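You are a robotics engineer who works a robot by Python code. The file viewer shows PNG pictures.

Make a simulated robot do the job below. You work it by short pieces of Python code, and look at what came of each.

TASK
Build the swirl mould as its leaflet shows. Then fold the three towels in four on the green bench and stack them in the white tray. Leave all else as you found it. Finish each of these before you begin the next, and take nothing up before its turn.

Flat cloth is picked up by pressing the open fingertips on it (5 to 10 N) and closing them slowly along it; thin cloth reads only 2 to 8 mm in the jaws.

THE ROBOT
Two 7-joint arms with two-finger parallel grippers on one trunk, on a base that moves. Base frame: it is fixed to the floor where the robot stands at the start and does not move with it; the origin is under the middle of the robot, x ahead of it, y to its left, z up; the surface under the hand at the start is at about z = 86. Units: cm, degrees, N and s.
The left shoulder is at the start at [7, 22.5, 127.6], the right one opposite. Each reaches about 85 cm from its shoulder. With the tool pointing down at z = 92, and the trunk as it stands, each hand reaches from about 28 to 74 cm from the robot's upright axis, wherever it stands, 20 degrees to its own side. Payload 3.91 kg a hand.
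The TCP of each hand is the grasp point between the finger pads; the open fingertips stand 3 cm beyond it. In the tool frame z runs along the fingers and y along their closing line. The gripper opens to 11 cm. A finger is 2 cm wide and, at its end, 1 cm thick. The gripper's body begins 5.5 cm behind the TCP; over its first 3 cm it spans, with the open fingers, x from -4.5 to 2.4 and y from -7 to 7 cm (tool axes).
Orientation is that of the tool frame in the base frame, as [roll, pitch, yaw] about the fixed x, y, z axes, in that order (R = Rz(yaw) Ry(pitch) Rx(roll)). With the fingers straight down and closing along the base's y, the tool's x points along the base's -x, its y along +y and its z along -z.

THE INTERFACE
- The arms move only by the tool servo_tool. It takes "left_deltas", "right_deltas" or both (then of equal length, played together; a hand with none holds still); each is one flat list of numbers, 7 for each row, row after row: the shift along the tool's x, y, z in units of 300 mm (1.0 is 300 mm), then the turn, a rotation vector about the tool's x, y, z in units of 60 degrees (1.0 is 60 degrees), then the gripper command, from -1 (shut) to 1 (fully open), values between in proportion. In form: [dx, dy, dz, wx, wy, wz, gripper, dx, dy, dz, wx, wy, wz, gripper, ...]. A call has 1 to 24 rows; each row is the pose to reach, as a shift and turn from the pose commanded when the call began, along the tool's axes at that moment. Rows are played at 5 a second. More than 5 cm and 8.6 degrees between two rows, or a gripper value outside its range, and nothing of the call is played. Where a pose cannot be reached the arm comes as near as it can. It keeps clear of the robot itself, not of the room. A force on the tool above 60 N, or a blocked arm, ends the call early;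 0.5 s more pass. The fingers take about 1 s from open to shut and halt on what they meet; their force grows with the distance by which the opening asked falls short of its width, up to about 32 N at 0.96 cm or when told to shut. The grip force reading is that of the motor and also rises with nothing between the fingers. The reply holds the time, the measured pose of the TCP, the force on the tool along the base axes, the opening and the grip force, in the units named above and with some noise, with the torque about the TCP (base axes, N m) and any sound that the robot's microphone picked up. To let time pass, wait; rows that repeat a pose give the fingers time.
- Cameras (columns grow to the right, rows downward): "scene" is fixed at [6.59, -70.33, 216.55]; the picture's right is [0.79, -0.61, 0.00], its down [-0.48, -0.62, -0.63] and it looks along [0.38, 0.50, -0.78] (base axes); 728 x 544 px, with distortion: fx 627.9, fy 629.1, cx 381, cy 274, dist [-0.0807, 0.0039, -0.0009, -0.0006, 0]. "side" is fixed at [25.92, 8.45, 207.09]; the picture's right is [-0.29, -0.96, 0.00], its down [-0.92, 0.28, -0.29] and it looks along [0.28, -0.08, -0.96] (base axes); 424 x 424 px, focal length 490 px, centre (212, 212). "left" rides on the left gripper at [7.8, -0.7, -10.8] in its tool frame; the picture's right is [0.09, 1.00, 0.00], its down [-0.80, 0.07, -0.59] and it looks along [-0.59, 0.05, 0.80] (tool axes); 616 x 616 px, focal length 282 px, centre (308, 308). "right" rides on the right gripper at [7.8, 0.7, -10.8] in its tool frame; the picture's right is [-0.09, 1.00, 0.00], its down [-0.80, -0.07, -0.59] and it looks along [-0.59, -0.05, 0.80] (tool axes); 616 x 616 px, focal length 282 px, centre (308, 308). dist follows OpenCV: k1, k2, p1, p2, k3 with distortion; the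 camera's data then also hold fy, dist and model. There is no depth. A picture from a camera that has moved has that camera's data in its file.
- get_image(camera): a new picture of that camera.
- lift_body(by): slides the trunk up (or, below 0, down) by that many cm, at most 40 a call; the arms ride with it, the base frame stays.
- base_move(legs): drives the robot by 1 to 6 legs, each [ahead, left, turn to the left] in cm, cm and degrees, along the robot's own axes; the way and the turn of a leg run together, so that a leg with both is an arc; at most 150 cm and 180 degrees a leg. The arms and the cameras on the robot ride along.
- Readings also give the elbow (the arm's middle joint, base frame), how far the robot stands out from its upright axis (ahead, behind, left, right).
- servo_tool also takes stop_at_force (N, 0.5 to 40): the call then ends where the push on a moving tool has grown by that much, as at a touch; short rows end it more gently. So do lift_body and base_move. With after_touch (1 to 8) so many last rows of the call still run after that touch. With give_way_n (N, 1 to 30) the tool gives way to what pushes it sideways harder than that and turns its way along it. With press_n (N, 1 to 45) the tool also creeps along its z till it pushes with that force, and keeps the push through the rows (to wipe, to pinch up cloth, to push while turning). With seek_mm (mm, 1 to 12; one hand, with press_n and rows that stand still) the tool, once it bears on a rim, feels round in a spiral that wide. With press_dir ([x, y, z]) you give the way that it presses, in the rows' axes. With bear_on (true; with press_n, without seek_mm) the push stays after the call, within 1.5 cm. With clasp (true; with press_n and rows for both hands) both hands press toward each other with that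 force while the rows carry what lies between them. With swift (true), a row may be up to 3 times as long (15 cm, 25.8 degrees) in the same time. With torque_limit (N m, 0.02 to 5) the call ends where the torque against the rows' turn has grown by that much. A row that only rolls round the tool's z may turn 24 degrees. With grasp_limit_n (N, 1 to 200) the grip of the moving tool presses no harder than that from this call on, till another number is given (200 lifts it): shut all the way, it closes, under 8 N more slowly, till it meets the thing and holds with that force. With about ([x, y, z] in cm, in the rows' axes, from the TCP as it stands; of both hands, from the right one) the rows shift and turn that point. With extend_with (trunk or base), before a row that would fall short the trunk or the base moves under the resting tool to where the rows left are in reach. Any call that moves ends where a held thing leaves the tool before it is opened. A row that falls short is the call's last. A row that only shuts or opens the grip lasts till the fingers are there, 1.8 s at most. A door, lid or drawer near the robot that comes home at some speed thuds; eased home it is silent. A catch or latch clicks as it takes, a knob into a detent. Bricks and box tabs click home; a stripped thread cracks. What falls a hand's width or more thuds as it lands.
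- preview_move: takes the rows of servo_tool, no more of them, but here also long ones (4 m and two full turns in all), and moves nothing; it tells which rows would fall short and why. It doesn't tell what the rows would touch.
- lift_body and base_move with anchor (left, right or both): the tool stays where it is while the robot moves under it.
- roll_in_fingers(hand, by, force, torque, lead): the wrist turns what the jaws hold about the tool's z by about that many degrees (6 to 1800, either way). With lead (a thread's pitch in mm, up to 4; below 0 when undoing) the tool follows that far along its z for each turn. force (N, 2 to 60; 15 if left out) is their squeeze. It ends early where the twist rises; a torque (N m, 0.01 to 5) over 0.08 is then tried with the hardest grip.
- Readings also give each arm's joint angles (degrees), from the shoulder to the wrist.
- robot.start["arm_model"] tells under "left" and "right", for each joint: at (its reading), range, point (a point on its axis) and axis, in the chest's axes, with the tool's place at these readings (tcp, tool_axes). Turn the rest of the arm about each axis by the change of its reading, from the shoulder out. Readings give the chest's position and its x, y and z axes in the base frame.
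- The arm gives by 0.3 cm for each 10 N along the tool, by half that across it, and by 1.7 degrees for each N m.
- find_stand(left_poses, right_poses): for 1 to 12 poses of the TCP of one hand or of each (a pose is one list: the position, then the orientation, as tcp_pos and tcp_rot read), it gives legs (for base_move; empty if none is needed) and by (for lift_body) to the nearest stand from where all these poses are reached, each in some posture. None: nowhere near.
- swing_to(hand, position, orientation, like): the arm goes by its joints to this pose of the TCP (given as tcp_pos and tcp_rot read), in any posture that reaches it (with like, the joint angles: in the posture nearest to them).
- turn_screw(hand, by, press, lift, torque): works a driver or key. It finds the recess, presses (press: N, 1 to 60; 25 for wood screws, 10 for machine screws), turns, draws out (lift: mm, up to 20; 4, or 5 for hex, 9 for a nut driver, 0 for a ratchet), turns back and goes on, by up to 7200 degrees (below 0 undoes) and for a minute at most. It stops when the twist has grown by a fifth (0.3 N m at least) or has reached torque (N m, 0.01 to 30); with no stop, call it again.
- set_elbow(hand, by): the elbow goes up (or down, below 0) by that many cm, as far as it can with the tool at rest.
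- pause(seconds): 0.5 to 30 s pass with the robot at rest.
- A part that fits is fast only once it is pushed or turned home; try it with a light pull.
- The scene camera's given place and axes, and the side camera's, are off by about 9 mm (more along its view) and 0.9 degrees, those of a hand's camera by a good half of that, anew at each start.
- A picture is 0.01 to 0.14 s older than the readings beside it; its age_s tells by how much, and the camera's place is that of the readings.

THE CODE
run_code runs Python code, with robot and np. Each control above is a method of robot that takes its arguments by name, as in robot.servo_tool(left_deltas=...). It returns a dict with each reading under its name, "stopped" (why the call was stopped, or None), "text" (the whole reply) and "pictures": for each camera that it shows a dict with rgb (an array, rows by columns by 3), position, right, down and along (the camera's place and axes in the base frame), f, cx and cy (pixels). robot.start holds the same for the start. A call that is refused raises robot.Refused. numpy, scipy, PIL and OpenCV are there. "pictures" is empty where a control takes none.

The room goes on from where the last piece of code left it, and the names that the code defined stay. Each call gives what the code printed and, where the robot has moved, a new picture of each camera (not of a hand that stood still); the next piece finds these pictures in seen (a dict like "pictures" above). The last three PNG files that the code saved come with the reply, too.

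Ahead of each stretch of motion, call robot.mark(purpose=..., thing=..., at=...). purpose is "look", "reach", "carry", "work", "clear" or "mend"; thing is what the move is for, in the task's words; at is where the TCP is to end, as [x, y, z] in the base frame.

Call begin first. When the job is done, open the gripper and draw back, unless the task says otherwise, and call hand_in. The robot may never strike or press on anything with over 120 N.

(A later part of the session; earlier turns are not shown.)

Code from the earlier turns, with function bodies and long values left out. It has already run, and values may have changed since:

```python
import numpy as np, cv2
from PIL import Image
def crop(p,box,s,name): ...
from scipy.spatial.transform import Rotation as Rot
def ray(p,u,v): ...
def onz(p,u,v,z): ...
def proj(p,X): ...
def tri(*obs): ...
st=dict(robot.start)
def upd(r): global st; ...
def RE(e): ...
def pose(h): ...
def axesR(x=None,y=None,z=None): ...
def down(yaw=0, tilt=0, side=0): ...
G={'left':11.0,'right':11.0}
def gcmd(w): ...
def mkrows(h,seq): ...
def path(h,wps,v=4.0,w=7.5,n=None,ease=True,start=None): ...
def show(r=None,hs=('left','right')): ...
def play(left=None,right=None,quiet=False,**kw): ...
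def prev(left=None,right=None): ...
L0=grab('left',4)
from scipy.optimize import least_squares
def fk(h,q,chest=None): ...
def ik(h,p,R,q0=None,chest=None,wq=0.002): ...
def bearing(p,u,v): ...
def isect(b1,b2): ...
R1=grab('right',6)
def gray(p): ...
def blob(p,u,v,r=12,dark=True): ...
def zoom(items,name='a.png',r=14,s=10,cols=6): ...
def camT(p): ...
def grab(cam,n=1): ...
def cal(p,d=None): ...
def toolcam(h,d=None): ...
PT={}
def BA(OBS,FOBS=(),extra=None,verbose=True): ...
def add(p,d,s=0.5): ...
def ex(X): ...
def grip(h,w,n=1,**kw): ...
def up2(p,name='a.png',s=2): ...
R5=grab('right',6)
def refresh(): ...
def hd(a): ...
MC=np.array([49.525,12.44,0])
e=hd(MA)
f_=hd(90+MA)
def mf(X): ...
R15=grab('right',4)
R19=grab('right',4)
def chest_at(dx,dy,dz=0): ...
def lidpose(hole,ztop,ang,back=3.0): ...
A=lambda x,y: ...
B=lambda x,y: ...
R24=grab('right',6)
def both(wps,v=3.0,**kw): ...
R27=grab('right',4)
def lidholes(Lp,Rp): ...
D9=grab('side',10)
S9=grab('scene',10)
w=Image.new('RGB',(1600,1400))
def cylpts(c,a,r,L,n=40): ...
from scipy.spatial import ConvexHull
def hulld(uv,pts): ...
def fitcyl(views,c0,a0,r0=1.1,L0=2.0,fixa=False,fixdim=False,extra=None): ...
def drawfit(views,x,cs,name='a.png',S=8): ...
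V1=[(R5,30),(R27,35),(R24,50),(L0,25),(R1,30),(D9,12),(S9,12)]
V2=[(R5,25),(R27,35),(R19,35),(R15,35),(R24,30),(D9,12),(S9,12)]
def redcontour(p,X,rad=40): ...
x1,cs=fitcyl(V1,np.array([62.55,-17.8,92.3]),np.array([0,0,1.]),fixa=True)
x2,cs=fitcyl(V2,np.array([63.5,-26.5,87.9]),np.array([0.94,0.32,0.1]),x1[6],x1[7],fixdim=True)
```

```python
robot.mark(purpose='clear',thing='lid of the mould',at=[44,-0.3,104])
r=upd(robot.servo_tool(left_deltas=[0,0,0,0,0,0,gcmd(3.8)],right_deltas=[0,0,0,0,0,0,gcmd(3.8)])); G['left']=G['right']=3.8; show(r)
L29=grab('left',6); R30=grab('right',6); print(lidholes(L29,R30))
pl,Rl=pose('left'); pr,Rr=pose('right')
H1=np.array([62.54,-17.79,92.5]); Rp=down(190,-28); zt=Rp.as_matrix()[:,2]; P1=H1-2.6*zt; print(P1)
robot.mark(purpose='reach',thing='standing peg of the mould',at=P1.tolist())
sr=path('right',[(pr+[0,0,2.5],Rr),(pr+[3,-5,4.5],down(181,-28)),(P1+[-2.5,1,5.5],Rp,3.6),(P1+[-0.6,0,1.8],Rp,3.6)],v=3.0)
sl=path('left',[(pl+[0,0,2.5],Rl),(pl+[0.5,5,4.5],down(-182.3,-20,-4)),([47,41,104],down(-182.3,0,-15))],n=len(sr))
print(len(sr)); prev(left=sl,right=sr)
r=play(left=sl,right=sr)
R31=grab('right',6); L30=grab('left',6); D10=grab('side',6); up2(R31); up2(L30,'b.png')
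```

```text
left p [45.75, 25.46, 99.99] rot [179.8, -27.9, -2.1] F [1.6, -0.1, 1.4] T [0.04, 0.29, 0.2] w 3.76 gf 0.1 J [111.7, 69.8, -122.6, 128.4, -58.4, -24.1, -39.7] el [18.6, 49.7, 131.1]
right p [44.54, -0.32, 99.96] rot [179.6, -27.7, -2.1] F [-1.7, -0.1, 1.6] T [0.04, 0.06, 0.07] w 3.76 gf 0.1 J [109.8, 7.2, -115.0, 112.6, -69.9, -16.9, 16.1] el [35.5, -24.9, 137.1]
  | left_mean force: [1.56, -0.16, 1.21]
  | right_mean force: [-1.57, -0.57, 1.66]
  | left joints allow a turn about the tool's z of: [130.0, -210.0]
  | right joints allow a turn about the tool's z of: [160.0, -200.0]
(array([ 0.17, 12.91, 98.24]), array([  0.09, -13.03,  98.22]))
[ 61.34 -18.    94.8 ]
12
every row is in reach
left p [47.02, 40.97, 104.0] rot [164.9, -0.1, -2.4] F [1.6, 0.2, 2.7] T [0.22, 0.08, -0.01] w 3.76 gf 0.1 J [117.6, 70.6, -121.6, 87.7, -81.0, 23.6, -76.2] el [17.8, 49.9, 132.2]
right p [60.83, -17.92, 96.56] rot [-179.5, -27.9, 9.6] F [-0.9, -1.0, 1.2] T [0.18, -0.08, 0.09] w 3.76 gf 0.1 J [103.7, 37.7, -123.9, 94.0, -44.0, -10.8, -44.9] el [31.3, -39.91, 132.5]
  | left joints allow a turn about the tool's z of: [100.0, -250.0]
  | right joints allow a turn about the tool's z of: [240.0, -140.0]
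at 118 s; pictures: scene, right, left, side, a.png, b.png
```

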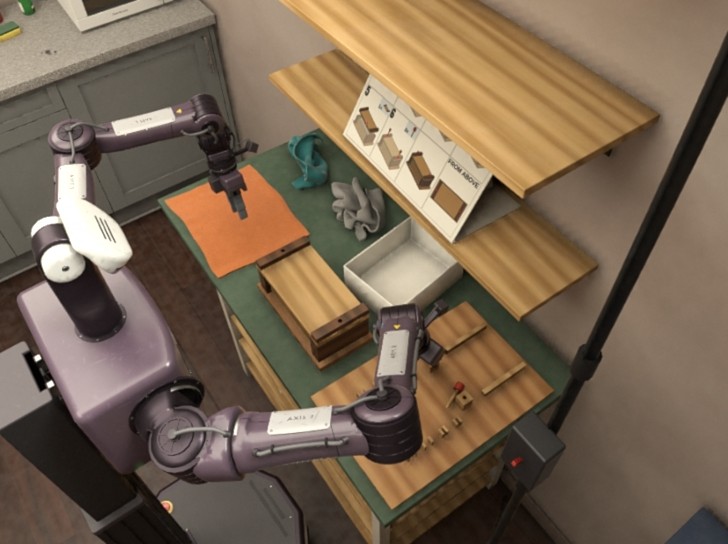

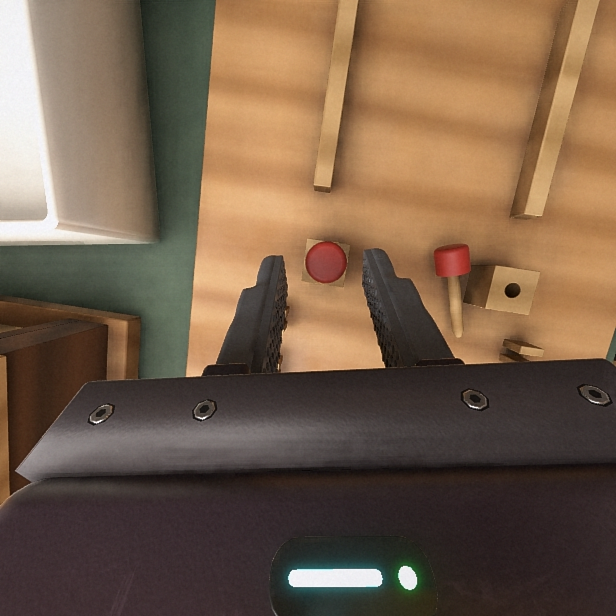

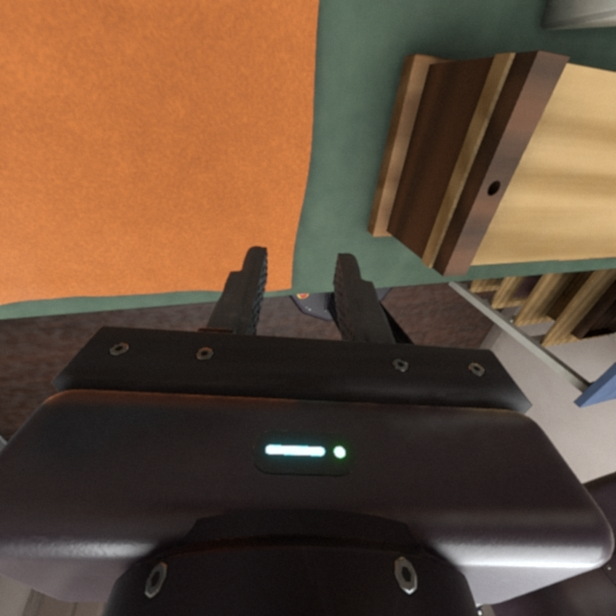

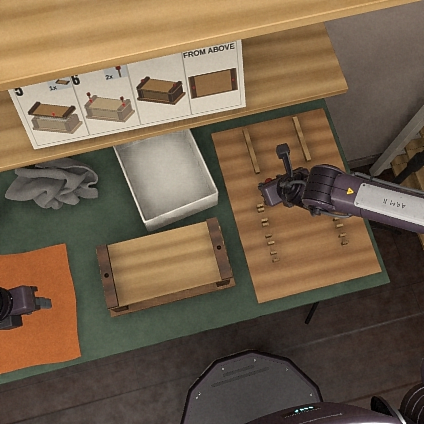

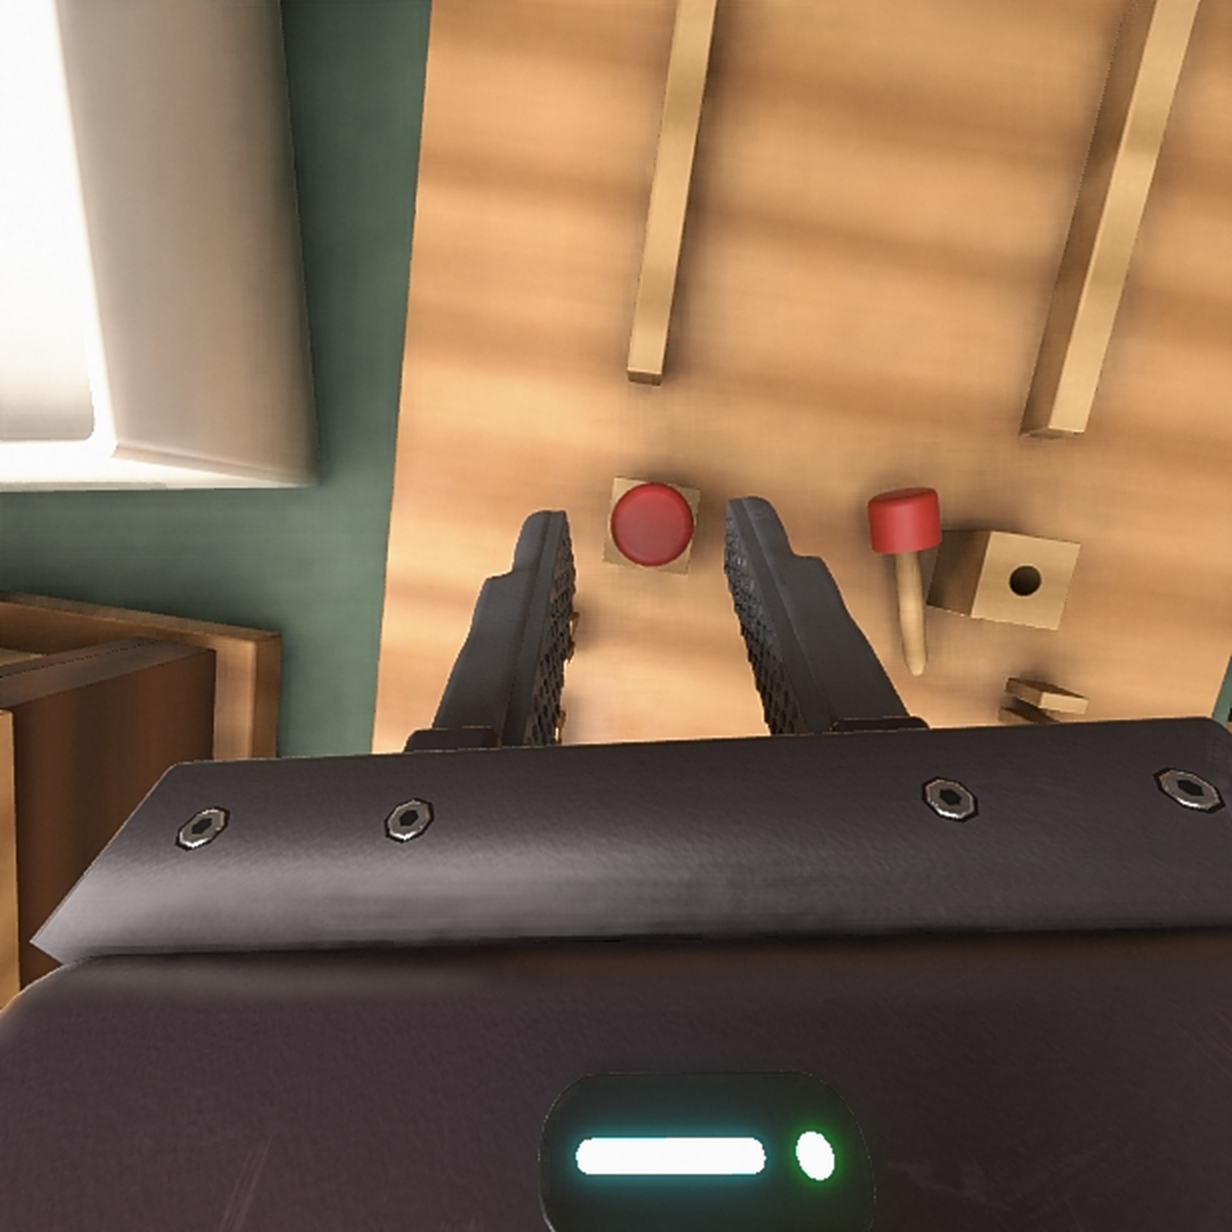

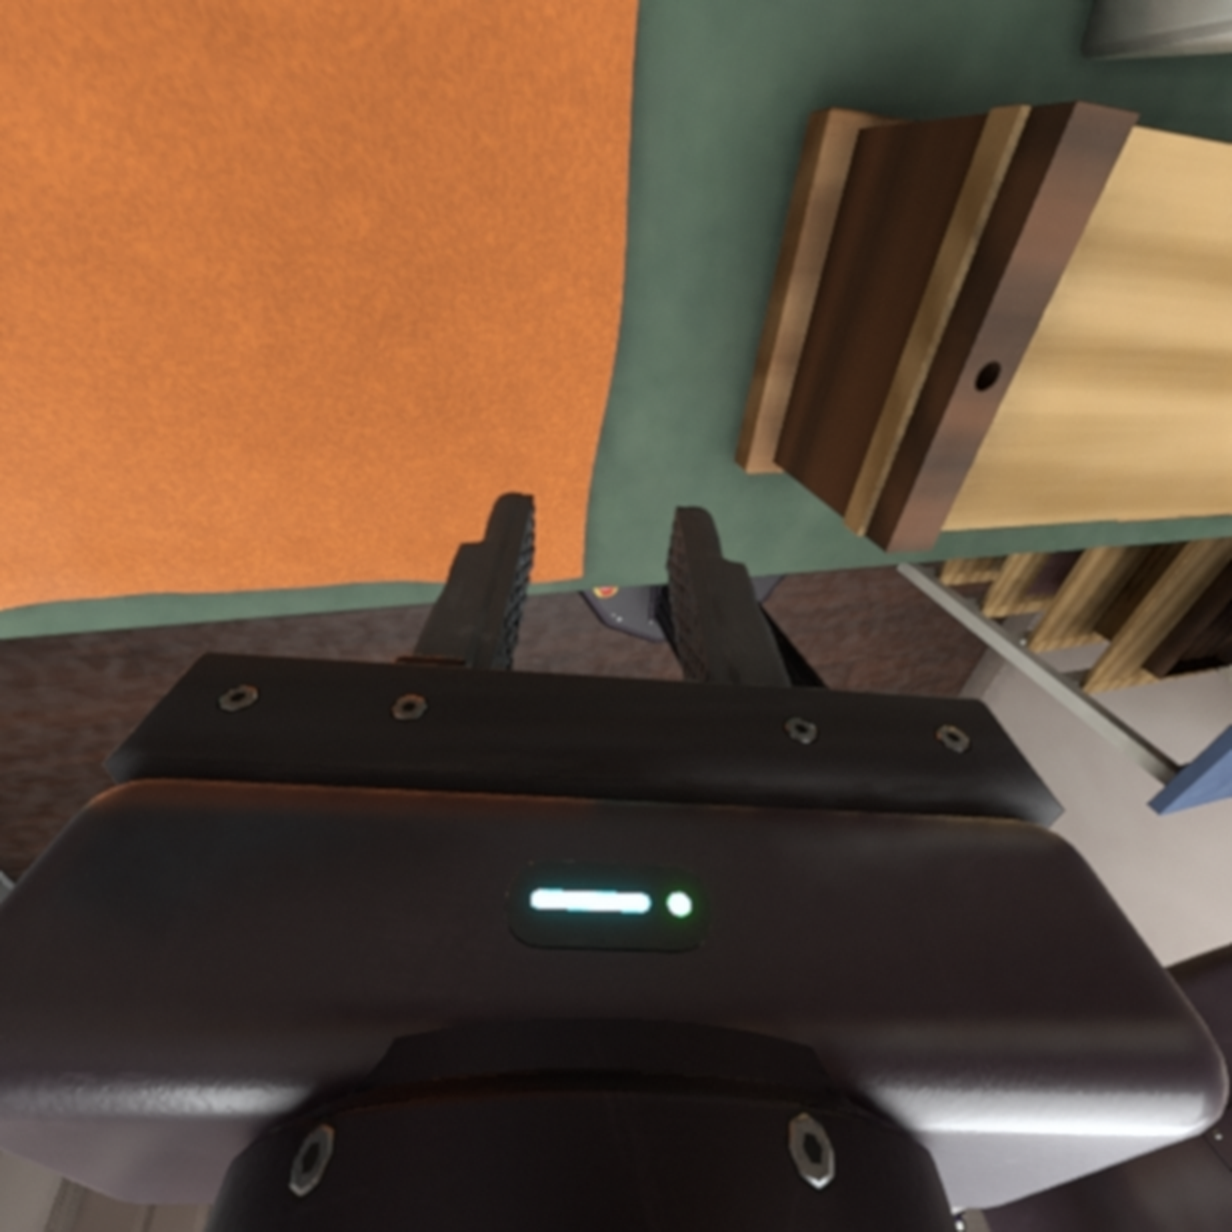

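```python
hd1=onz(cal(R31),326,262,93.3); print(hd1)
b=blob(L30,494,188,11); print('left hole',mf(onz(cal(L30),b[0],b[1],98.2)))
H1=np.array([hd1[0],hd1[1],92.5]); P1=H1-2.6*zt
r=play(right=path('right',[(P1,Rp,3.4)],v=1.0))
r=grip('right',0)
assert 1.8<st['right_gripper_width']<2.3
R32=grab('right',4); p,R=pose('right'); HT=R.inv().apply(H1-p); AX=R.inv().apply([0,0,-1]); print(HT,AX)
LH=MC+0.17*e+12.92*f_; RH=MC+0.09*e-13.0*f_
Rq=Rot.from_euler('z',45,degrees=True)*R
Hq=LH+[0,0,98.2+5.8+0.7]; Pq=Hq-Rq.apply(HT); print(Pq)
robot.mark(purpose='carry',thing='standing peg of the mould',at=(Pq-[0,0,5.6]).tolist())
sr=path('right',[(p+[0,0,5],R),(p+[-3.5,4,12.5],R),(Pq+[3,-12,2.0],Rot.from_euler('z',32,degrees=True)*R),(Pq+[0.3,-1.5,1.0],Rq),(Pq,Rq)],v=3.5)
print(len(sr)); prev(right=sr)
r=play(right=sr)
R33=grab('right',6); L31=grab('left',6); up2(R33); crop(L31,(456,110,616,270),7,'b.png')
```

```text
[ 62.59 -17.78  93.3 ]
left hole [ 0.16 12.97 98.2 ]
right p [61.34, -17.92, 94.77] rot [180.0, -28.0, 10.1] F [-1.2, -0.5, 1.3] T [0.12, -0.07, 0.25] w 3.46 gf 0.0 J [101.4, 36.4, -124.4, 91.5, -41.9, -11.4, -46.3] el [31.9, -39.3, 131.6]
  | right joints allow a turn about the tool's z of: [360.0, -140.0]
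right p [61.34, -17.97, 94.8] rot [180.0, -27.9, 10.2] F [-1.8, -0.7, 0.3] T [0.11, -0.18, 0.25] w 2.02 gf 32.1 J [101.4, 36.4, -124.4, 91.5, -42.0, -11.3, -46.3] el [31.8, -39.4, 131.6]
  | left_mean force: [1.51, 0.2, 2.78]
  | right_mean force: [-1.58, -0.61, 0.66]
  | right joints allow a turn about the tool's z of: [360.0, -140.0]
[0.04 0.03 2.63] [-0.47 -0.    0.88]
[ 49.45  24.32 107.  ]
18
every row is in reach
right p [49.45, 24.24, 106.82] rot [179.7, -28.1, 55.3] F [-1.9, 0.0, 0.0] T [0.11, -0.13, -0.13] w 2.02 gf 31.2 J [109.2, -14.8, -108.1, 71.6, -49.8, 7.9, -51.4] el [34.1, -13.4, 136.5]
  | right joints allow a turn about the tool's z of: [260.0, -40.0]
at 125 s; pictures: scene, right, side, a.png, b.png
```

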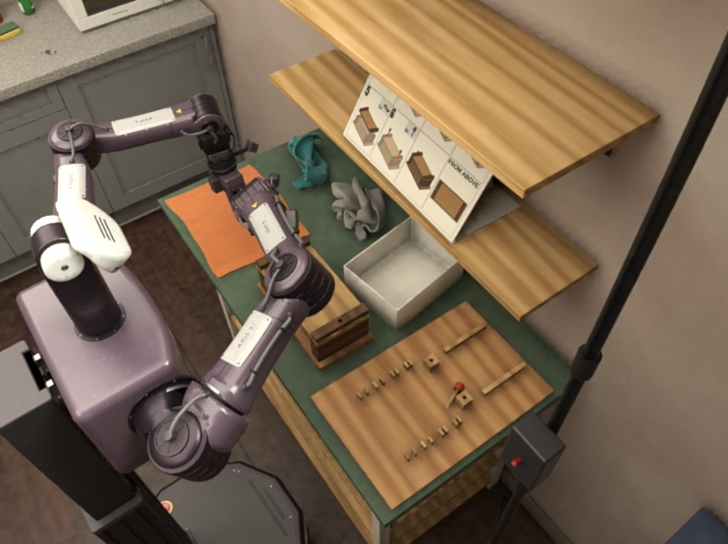

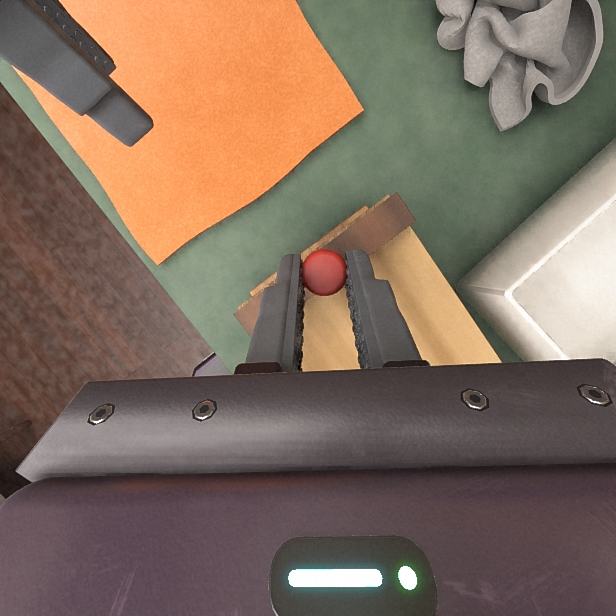

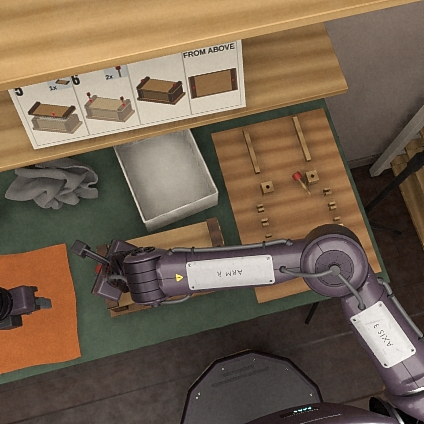

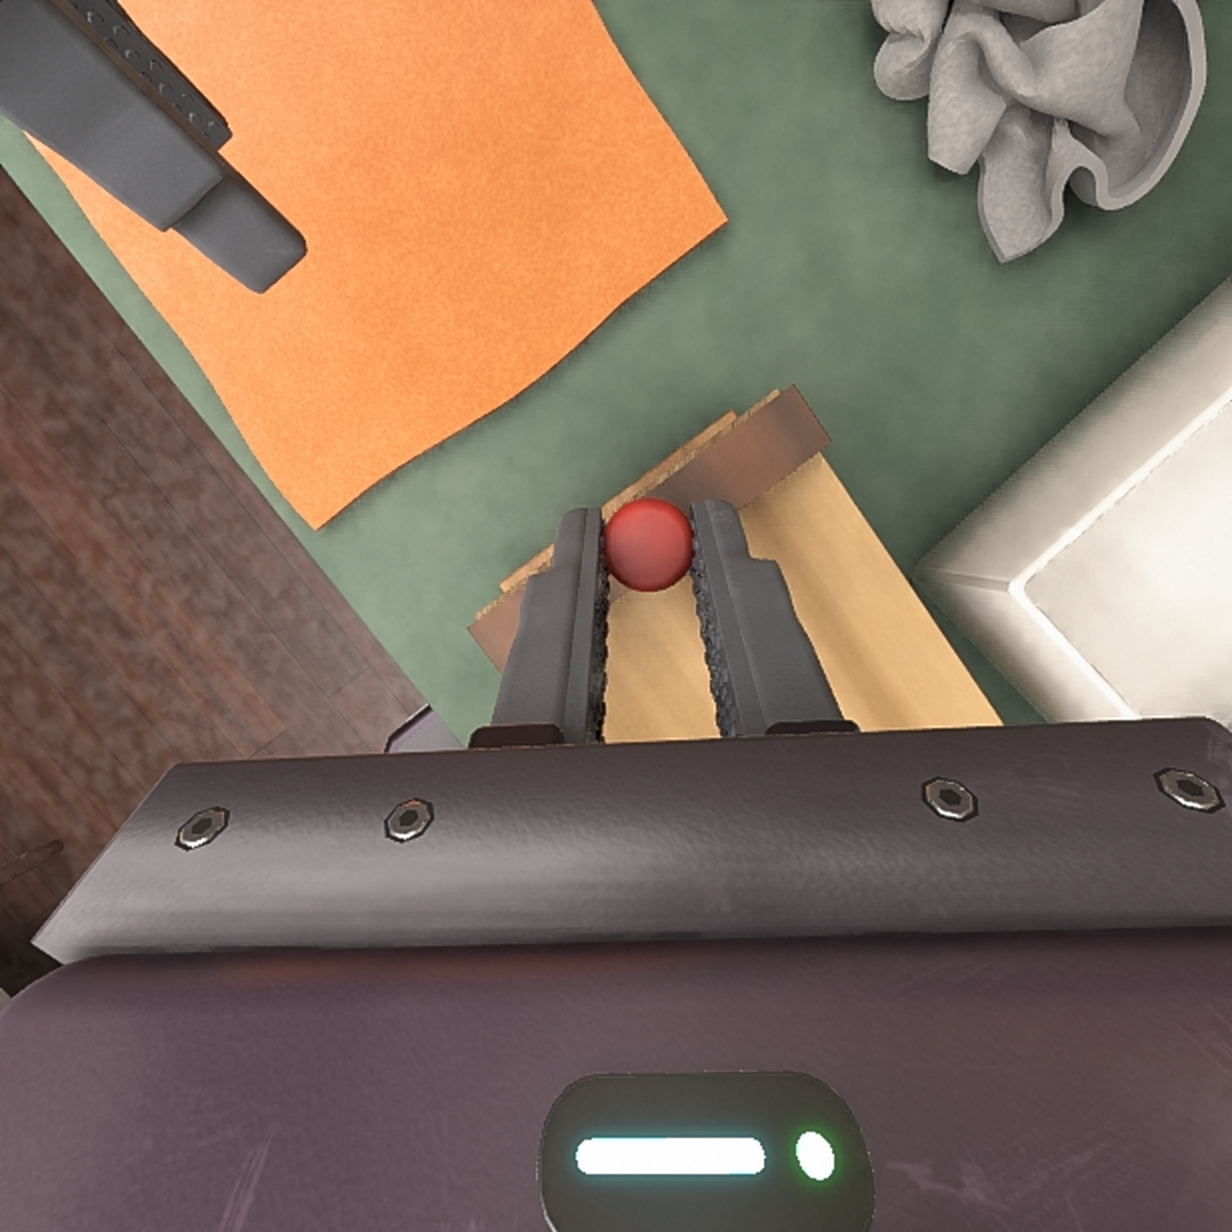

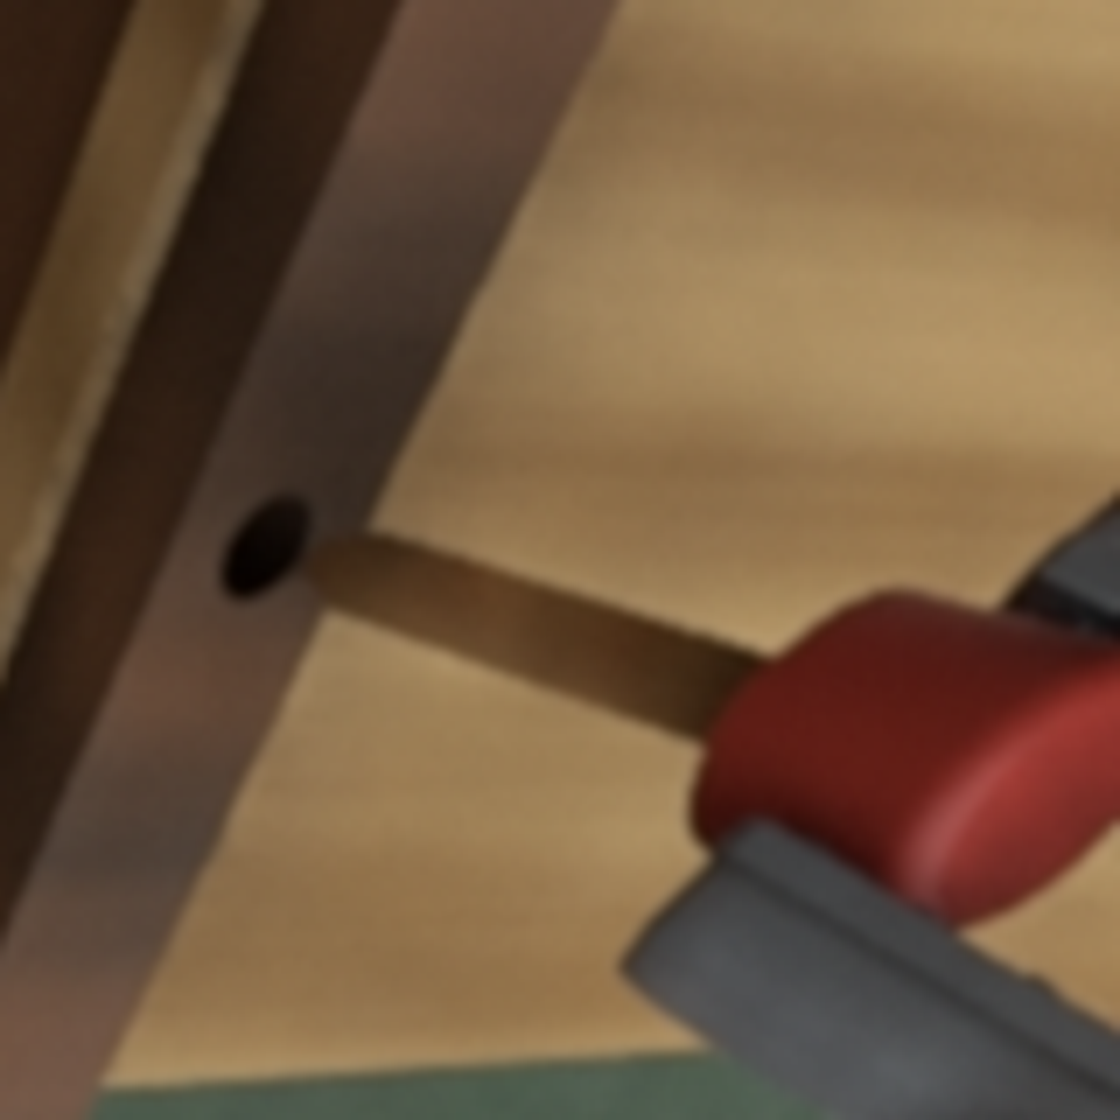

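```python
c=cal(R33); dz=R33['tcp'][0][2]-94.8
print('head',mf(onz(c,324.3,272.3,93.3+dz)))
q=[mf(onz(c,u/2,v/2,98.2)) for u,v in ((794,384),(832,439),(467,627))]; print(q,(q[1]+q[2])/2)
cl=cal(L31)
print('tip',mf(onz(cl,456+318/7,110+563/7,86.75+dz)),'hole',mf(onz(cl,456+266/7,110+547/7,98.2)))
print('shaft',tri((cl,456+720/7,110+696/7),(c,324.3,272.3)))
```

```text
head [  0.19  12.84 105.32]
[array([ 7.31, 14.11, 98.2 ]), array([ 7.34, 11.85, 98.2 ]), array([-6.98, 14.16, 98.2 ])] [ 0.18 13.   98.2 ]
tip [ 0.17 12.85 98.77] hole [ 0.17 12.95 98.2 ]
shaft (array([ 50.22,  25.19, 102.92]), [0.01, 0.01])
at 125 s; pictures: none, as the robot has not moved
```

```python
p,R=pose('right'); t=p+0.11*f_-0.01*e
sr=path('right',[([t[0],t[1],106.5],R),([t[0],t[1],101.1],None)],v=0.5,ease=False)
r=play(right=sr,stop_at_force=9)
R34=grab('right',4); L32=grab('left',4); crop(L32,(400,40,616,290),5,'b.png')
```

```text
right p [49.38, 24.4, 101.4] rot [179.8, -28.5, 55.3] F [-1.2, 0.0, 6.8] T [0.13, -0.12, -0.05] w 2.02 gf 32.3 J [103.2, -16.4, -112.3, 70.0, -45.6, 3.7, -52.6] el [34.7, -12.6, 133.4]
  | right joints allow a turn about the tool's z of: [250.0, -30.0]
at 128 s; pictures: scene, right, side, b.png
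```

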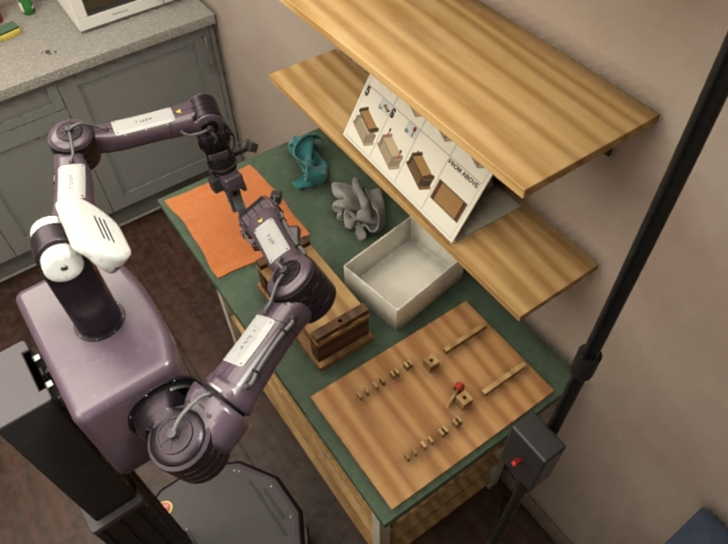

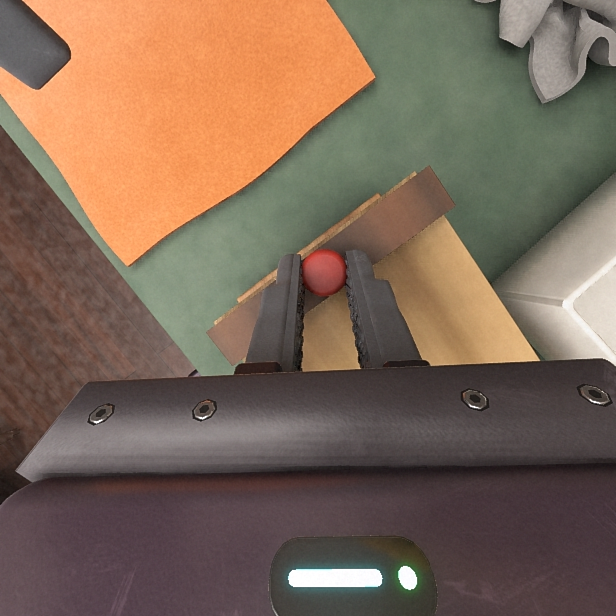

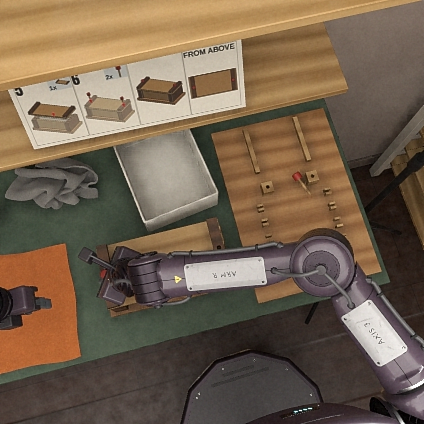

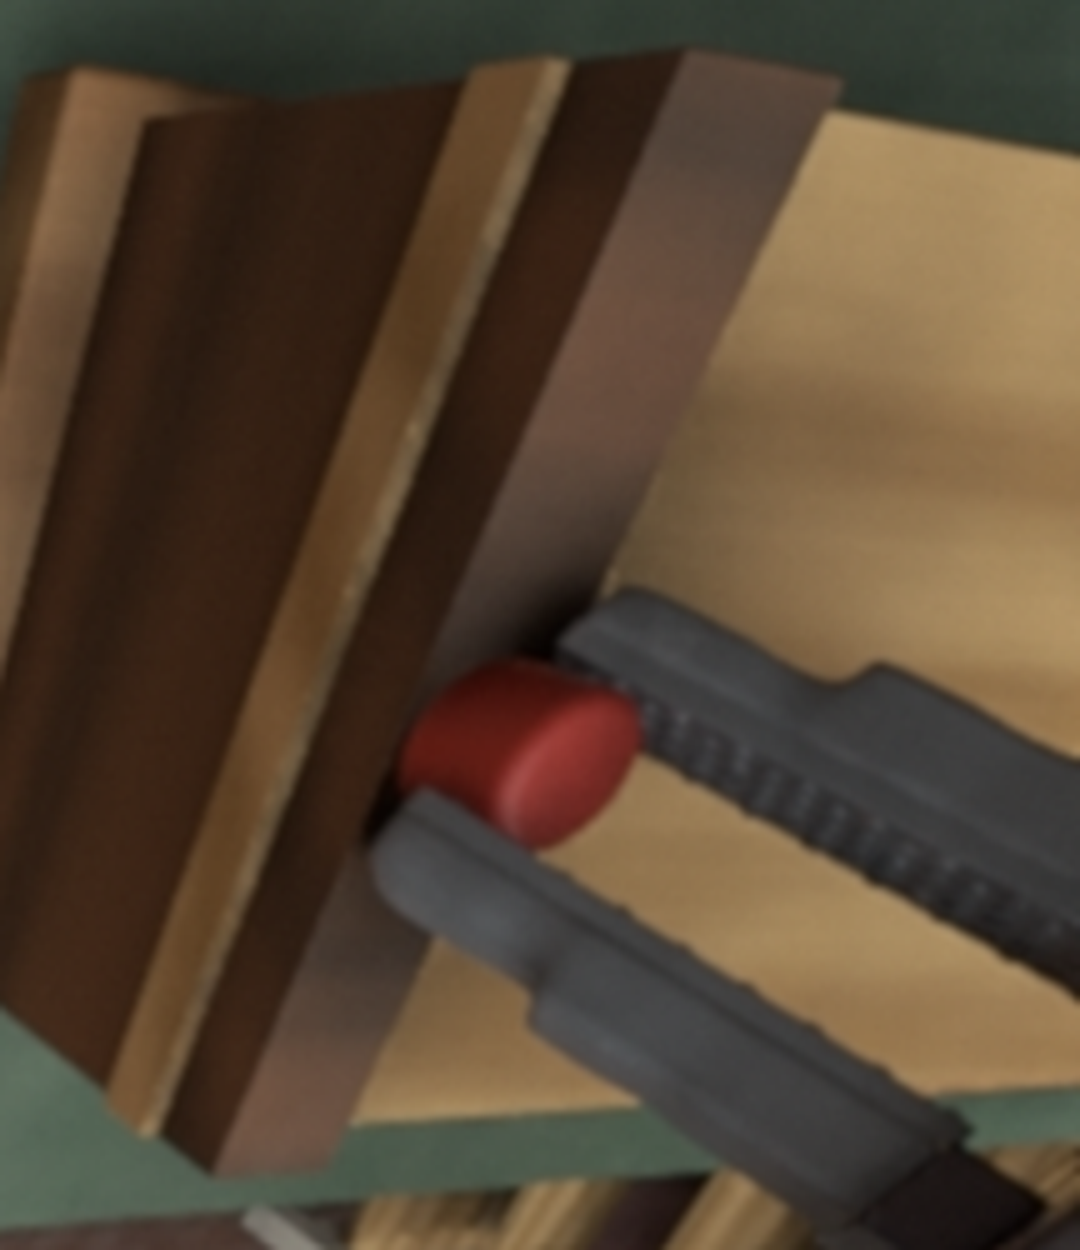

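```python
V2=[(R5,25),(R27,35),(R19,35),(R15,35),(R24,30),(R31,35),(D9,12),(S9,12)]
tip2,er=tri((cal(R27),340+1020/6.4,618/6.4),(cal(R19),180+645/5,180+(995-704)/5),(cal(R31),459.5,336.5)); print(tip2,er)
x2,cs=fitcyl(V2,np.array([63.6,-26.4,87.9]),np.array([0.94,0.32,0.13]),1.04,1.7,fixdim=True,extra=lambda x:np.cross(x[3:6],(x[:3]-tip2)/np.linalg.norm(x[:3]-tip2))*1000)
H2=x2[:3].copy(); A2=(H2-tip2)/np.linalg.norm(H2-tip2); print(H2,A2,np.linalg.norm(H2-tip2),np.degrees(np.arctan2(A2[1],A2[0])),np.degrees(np.arcsin(A2[2])))
for uv in ((524,215),(542,216)): print('rail',onz(cal(R31),*uv,88.3))
for uv in ((494.5,265),(540,271.5),(486,309)): print('block',onz(cal(R31),*uv,89.7))
ang2=np.degrees(np.arctan2(A2[1],A2[0])); Rk=down(180+ang2,-6); zk=Rk.as_matrix()[:,2]
tipc=H2+0.65*hd(ang2); tipc[2]=86.9; Pk=tipc-3*zk; print(Pk)
q,er,pts=ik('right',Pk,Rk,[100,37,-124,80,-50,0,-55]); print(q,er,pts[3:])
a_t=Rk.inv().apply(A2); h_t=Rk.inv().apply(H2-Pk); print(a_t,h_t)
def insR(psi,a_t):
    R0_=Rot.align_vectors([[0,0,1],hd(psi)],[a_t,[0,0,1]],weights=[1e4,1])[0]; return R0_
for psi in (20,40,55,70,90):
    Ri=insR(psi,a_t); Pi=RH+[0,0,99.1]-Ri.apply(h_t)
    for q0 in (q,[60,30,-100,110,-20,0,-60]):
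        qq,er,pts=ik('right',Pi,Ri,q0); print(psi,Pi,qq,er,pts[3],pts[4])
```

```text
[ 58.25 -28.3   87.08] [0.09, 0.01, 0.09]
fit [ 63.62 -26.41  88.01   0.93   0.33   0.16   1.04   1.61] med res 0.4699829932908983
[ 63.62 -26.41  88.01] [0.93 0.33 0.16] 5.769403476761636 19.3325586764397 9.269892807858382
rail [ 67.01 -30.35  88.3 ]
rail [ 67.06 -31.49  88.3 ]
block [ 63.54 -28.33  89.7 ]
block [ 63.44 -31.15  89.7 ]
block [ 60.73 -28.37  89.7 ]
[ 63.94 -26.3   89.88]
[  93.7   22.8 -131.2   53.5  -51.7   23.5  -69.9] 0.0 [[ 35.2 -32.7 128.3]
 [ 59.5 -24.9 115.5]
 [ 62.1 -27.  108.8]
 [ 62.6 -26.8 103.3]]
[ 1.    0.   -0.06] [-0.53 -0.    1.83]
20 [47.42 -1.17 99.73] [ 100.8   -4.6 -146.   114.1  -52.9  -96.7   19.9] 0.01 [ 36.5 -18.9 131.7] [ 29.9  -4.8 107.8]
20 [47.42 -1.17 99.73] [  34.7   36.   -96.1  112.7   63.9  -27.  -153.4] 0.0 [ 21.2 -38.6 106.8] [ 23.7 -11.4  98.2]
40 [47.73 -1.71 99.73] [  61.8   46.2 -119.4  113.4   50.4  -16.7 -126.7] 0.0 [ 25.9 -42.9 116.6] [ 28.8 -19.9  99.9]
40 [47.73 -1.71 99.73] [  47.4   49.6 -101.8  114.3   41.4  -12.7 -132.3] 0.0 [ 22.  -44.1 113.4] [ 28.4 -19.6 100.1]
55 [48.08 -2.02 99.73] [  67.9   50.6 -120.1  109.6   38.     1.2 -117.7] 0.0 [ 25.4 -44.6 119.3] [ 32.8 -23.6 101.3]
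55 [48.08 -2.02 99.73] [  53.7   54.1 -101.8  110.4   27.9    4.1 -123.4] 0.0 [ 22.1 -45.6 116.2] [ 32.6 -23.4 101.5]
70 [48.49 -2.24 99.73] [  70.6   50.9 -117.6  102.2   28.7   20.5 -112.8] 0.0 [ 25.7 -44.7 120.3] [ 37.4 -25.8 102.2]
70 [48.49 -2.24 99.73] [  59.1   53.7 -101.6  102.9   18.2   22.4 -118.7] 0.0 [ 23.3 -45.5 117.6] [ 37.3 -25.6 102.6]
90 [49.11 -2.35 99.73] [  70.    46.1 -110.1   88.4   16.5   46.5 -112.2] 0.0 [ 27.5 -42.8 119.6] [ 44.1 -26.4 103.2]
90 [49.11 -2.35 99.73] [  66.7   47.  -104.4   88.7   10.6   47.  -115.9] 0.0 [ 26.8 -43.1 118.7] [ 44.2 -26.3 103.5]
at 128 s; pictures: none, as the robot has not moved
```

```python
robot.mark(purpose='clear',thing='standing peg of the mould',at=[49,22,105])
r=grip('right',3.2)
tipc=H2+0.75*hd(ang2); tipc[2]=86.9; Pk=tipc-3*zk
p,R=pose('right')
robot.mark(purpose='reach',thing='lying peg of the mould',at=Pk.tolist())
sr=path('right',[(p+[-0.3,-0.5,2.8],R),(p+[2,-10,4.5],down(222,-26)),([58.5,-18,102],down(204,-18),2.9),(Pk+[-1,0.3,6.0],down(180+ang2,-10),2.9),(Pk+[0,0,2.7],Rk,2.9)],v=3.8)
print(len(sr)); prev(right=sr)
q=st['right_joint angles']
for s_ in sr[::2]+sr[-1:]:
    q,er,pts=ik('right',s_[0],s_[1],q); print(s_[0],pts[4],round(np.hypot(max(0,68.9-pts[4][0]),max(0,abs(pts[4][2]-119.2)-1)),1))
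r=play(right=sr)
R35=grab('right',6); up2(R35); L33=grab('left',4)
```

```text
right p [49.48, 24.44, 101.41] rot [179.8, -28.3, 55.3] F [-2.2, 0.0, 0.7] T [-0.1, -0.25, -0.1] w 3.22 gf 0.1 J [103.2, -16.4, -112.2, 69.9, -45.8, 3.9, -52.6] el [34.7, -12.6, 133.4]
  | left_mean force: [0.19, 0.2, 2.9]
  | right_mean force: [-2.05, -0.25, 1.01]
  | right joints allow a turn about the tool's z of: [250.0, -30.0]
18
every row is in reach
[ 49.24  24.22 103.41] [ 41.4  14.  126.5] 28.2
[ 50.58  18.02 105.73] [ 41.9   9.4 129.2] 28.5
[ 52.26  10.84 105.86] [ 43.4   3.6 129.8] 27.2
[ 53.62   3.59 105.46] [ 44.9  -2.7 129.7] 25.8
[ 54.92  -3.65 104.71] [ 46.3  -8.9 129.2] 24.3
[ 56.41 -10.79 103.6 ] [ 48.  -14.9 128.4] 22.5
[ 58.4  -17.73 102.07] [ 50.2 -20.6 127.1] 19.9
[ 61.21 -23.78  99.  ] [ 54.4 -24.8 124.4] 15.1
[ 63.71 -26.22  93.83] [ 58.7 -25.2 119.4] 10.2
[ 64.03 -26.27  92.58] [ 59.5 -24.8 118.2] 9.4
right p [63.94, -26.39, 92.62] rot [179.7, -5.9, 19.4] F [-0.2, -0.3, 0.3] T [0.02, 0.05, -0.05] w 2.91 gf 0.0 J [96.6, 26.0, -126.5, 58.1, -57.3, 20.1, -71.7] el [34.6, -34.6, 129.7]
  | right joints allow a turn about the tool's z of: [270.0, -110.0]
at 133 s; pictures: scene, right, side, a.png
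```

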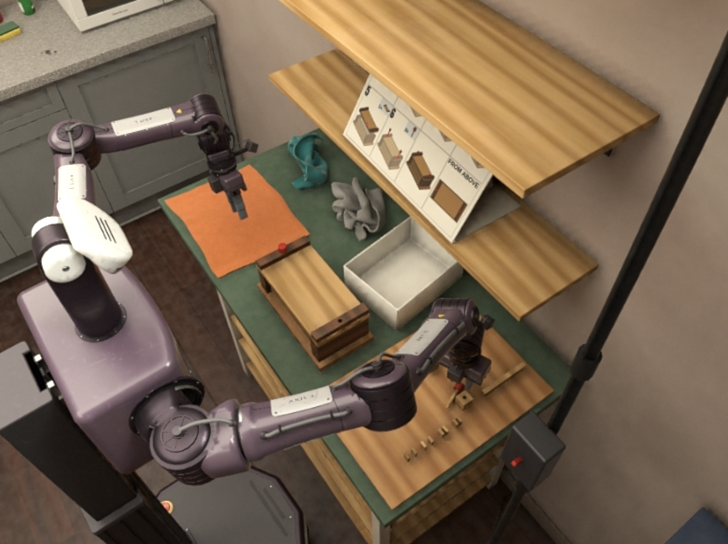

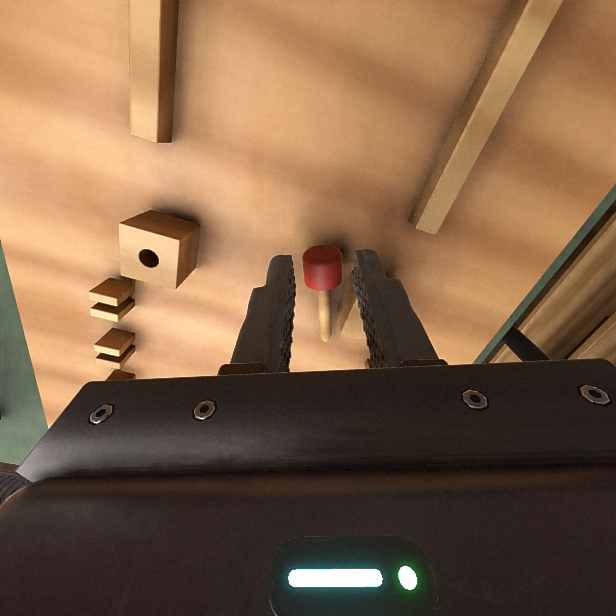

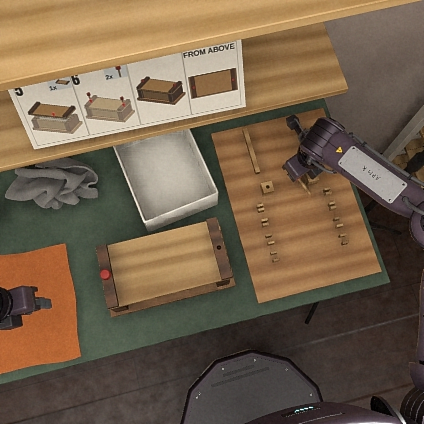

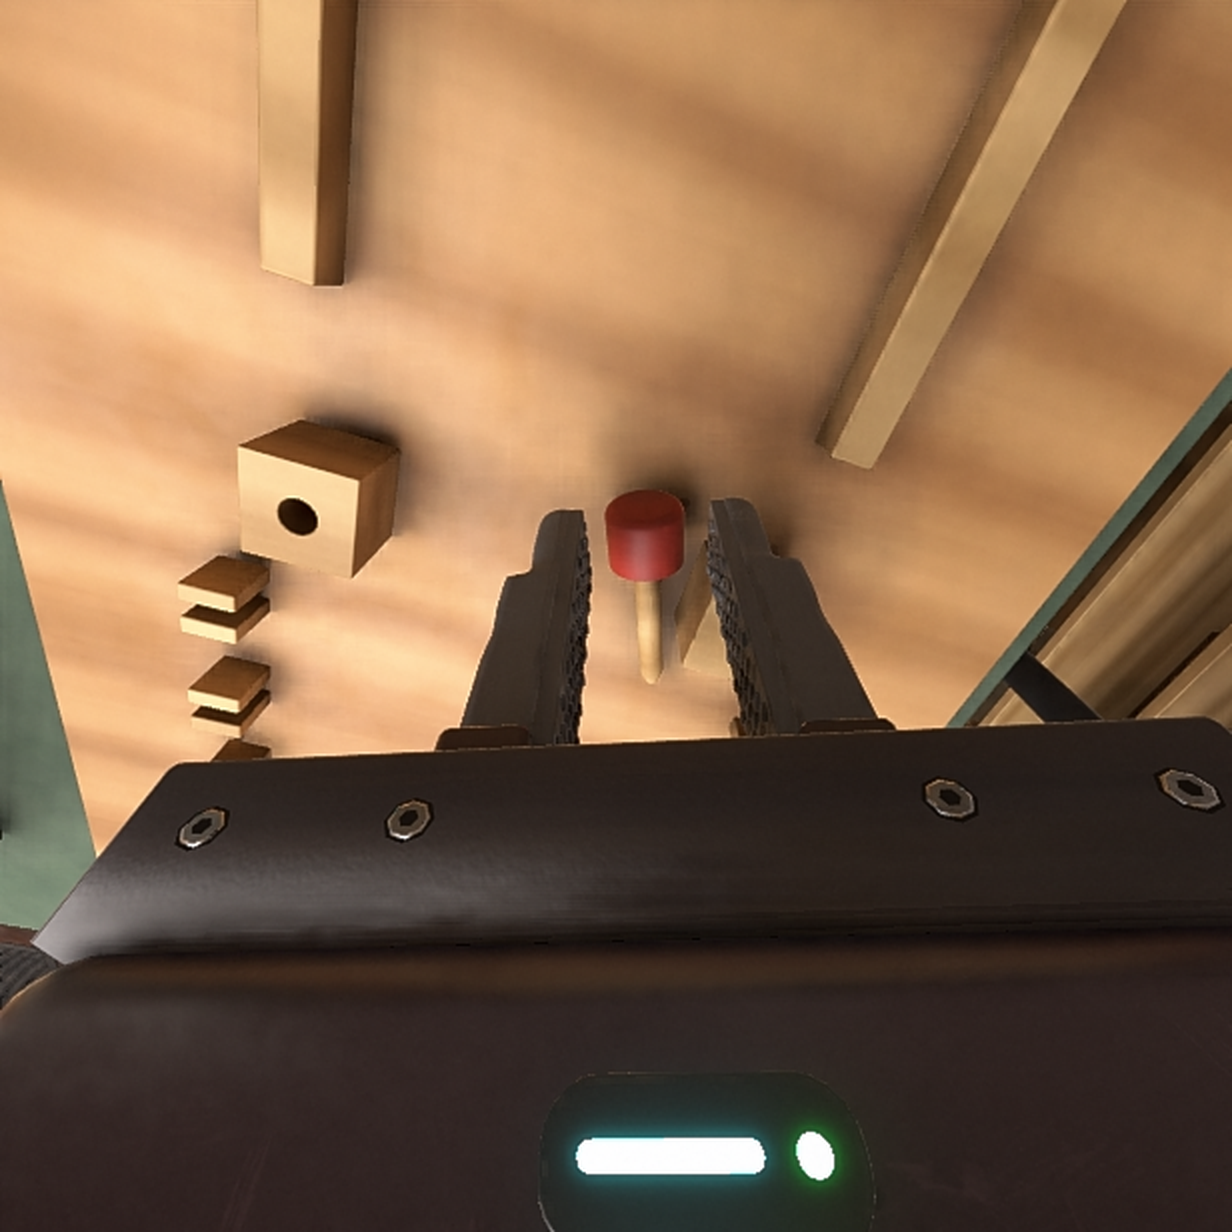

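```python
print(proj(cal(R35),H2),proj(cal(R35),tip2))
r=play(right=path('right',[(Pk,Rk,2.9)],v=0.55,ease=False),stop_at_force=6)
assert st['right_tcp_pos'][2]<90.3
R36=grab('right',3)
r=grip('right',0)
R37=grab('right',6); crop(R37,(240,220,410,390),7,'a.png')
```

```text
[320.93 268.6 ] [325.06 339.7 ]
right p [64.04, -26.27, 89.87] rot [179.7, -5.8, 19.4] F [0.0, -1.1, 3.0] T [0.16, -0.01, -0.05] w 2.91 gf 0.1 J [91.6, 24.9, -123.3, 53.9, -57.3, 17.9, -74.2] el [34.9, -34.0, 127.4]
  | right joints allow a turn about the tool's z of: [280.0, -110.0]
right p [63.98, -26.23, 89.86] rot [179.8, -5.7, 19.4] F [-0.4, 0.1, 3.0] T [0.15, -0.03, -0.04] w 1.98 gf 32.1 J [91.5, 24.9, -123.3, 53.9, -57.3, 18.0, -74.2] el [34.9, -34.0, 127.4]
  | left_mean force: [-0.98, -0.25, 2.51]
  | right_mean force: [-0.32, -0.45, 2.79]
  | right joints allow a turn about the tool's z of: [280.0, -110.0]
at 136 s; pictures: scene, right, side, a.png
```

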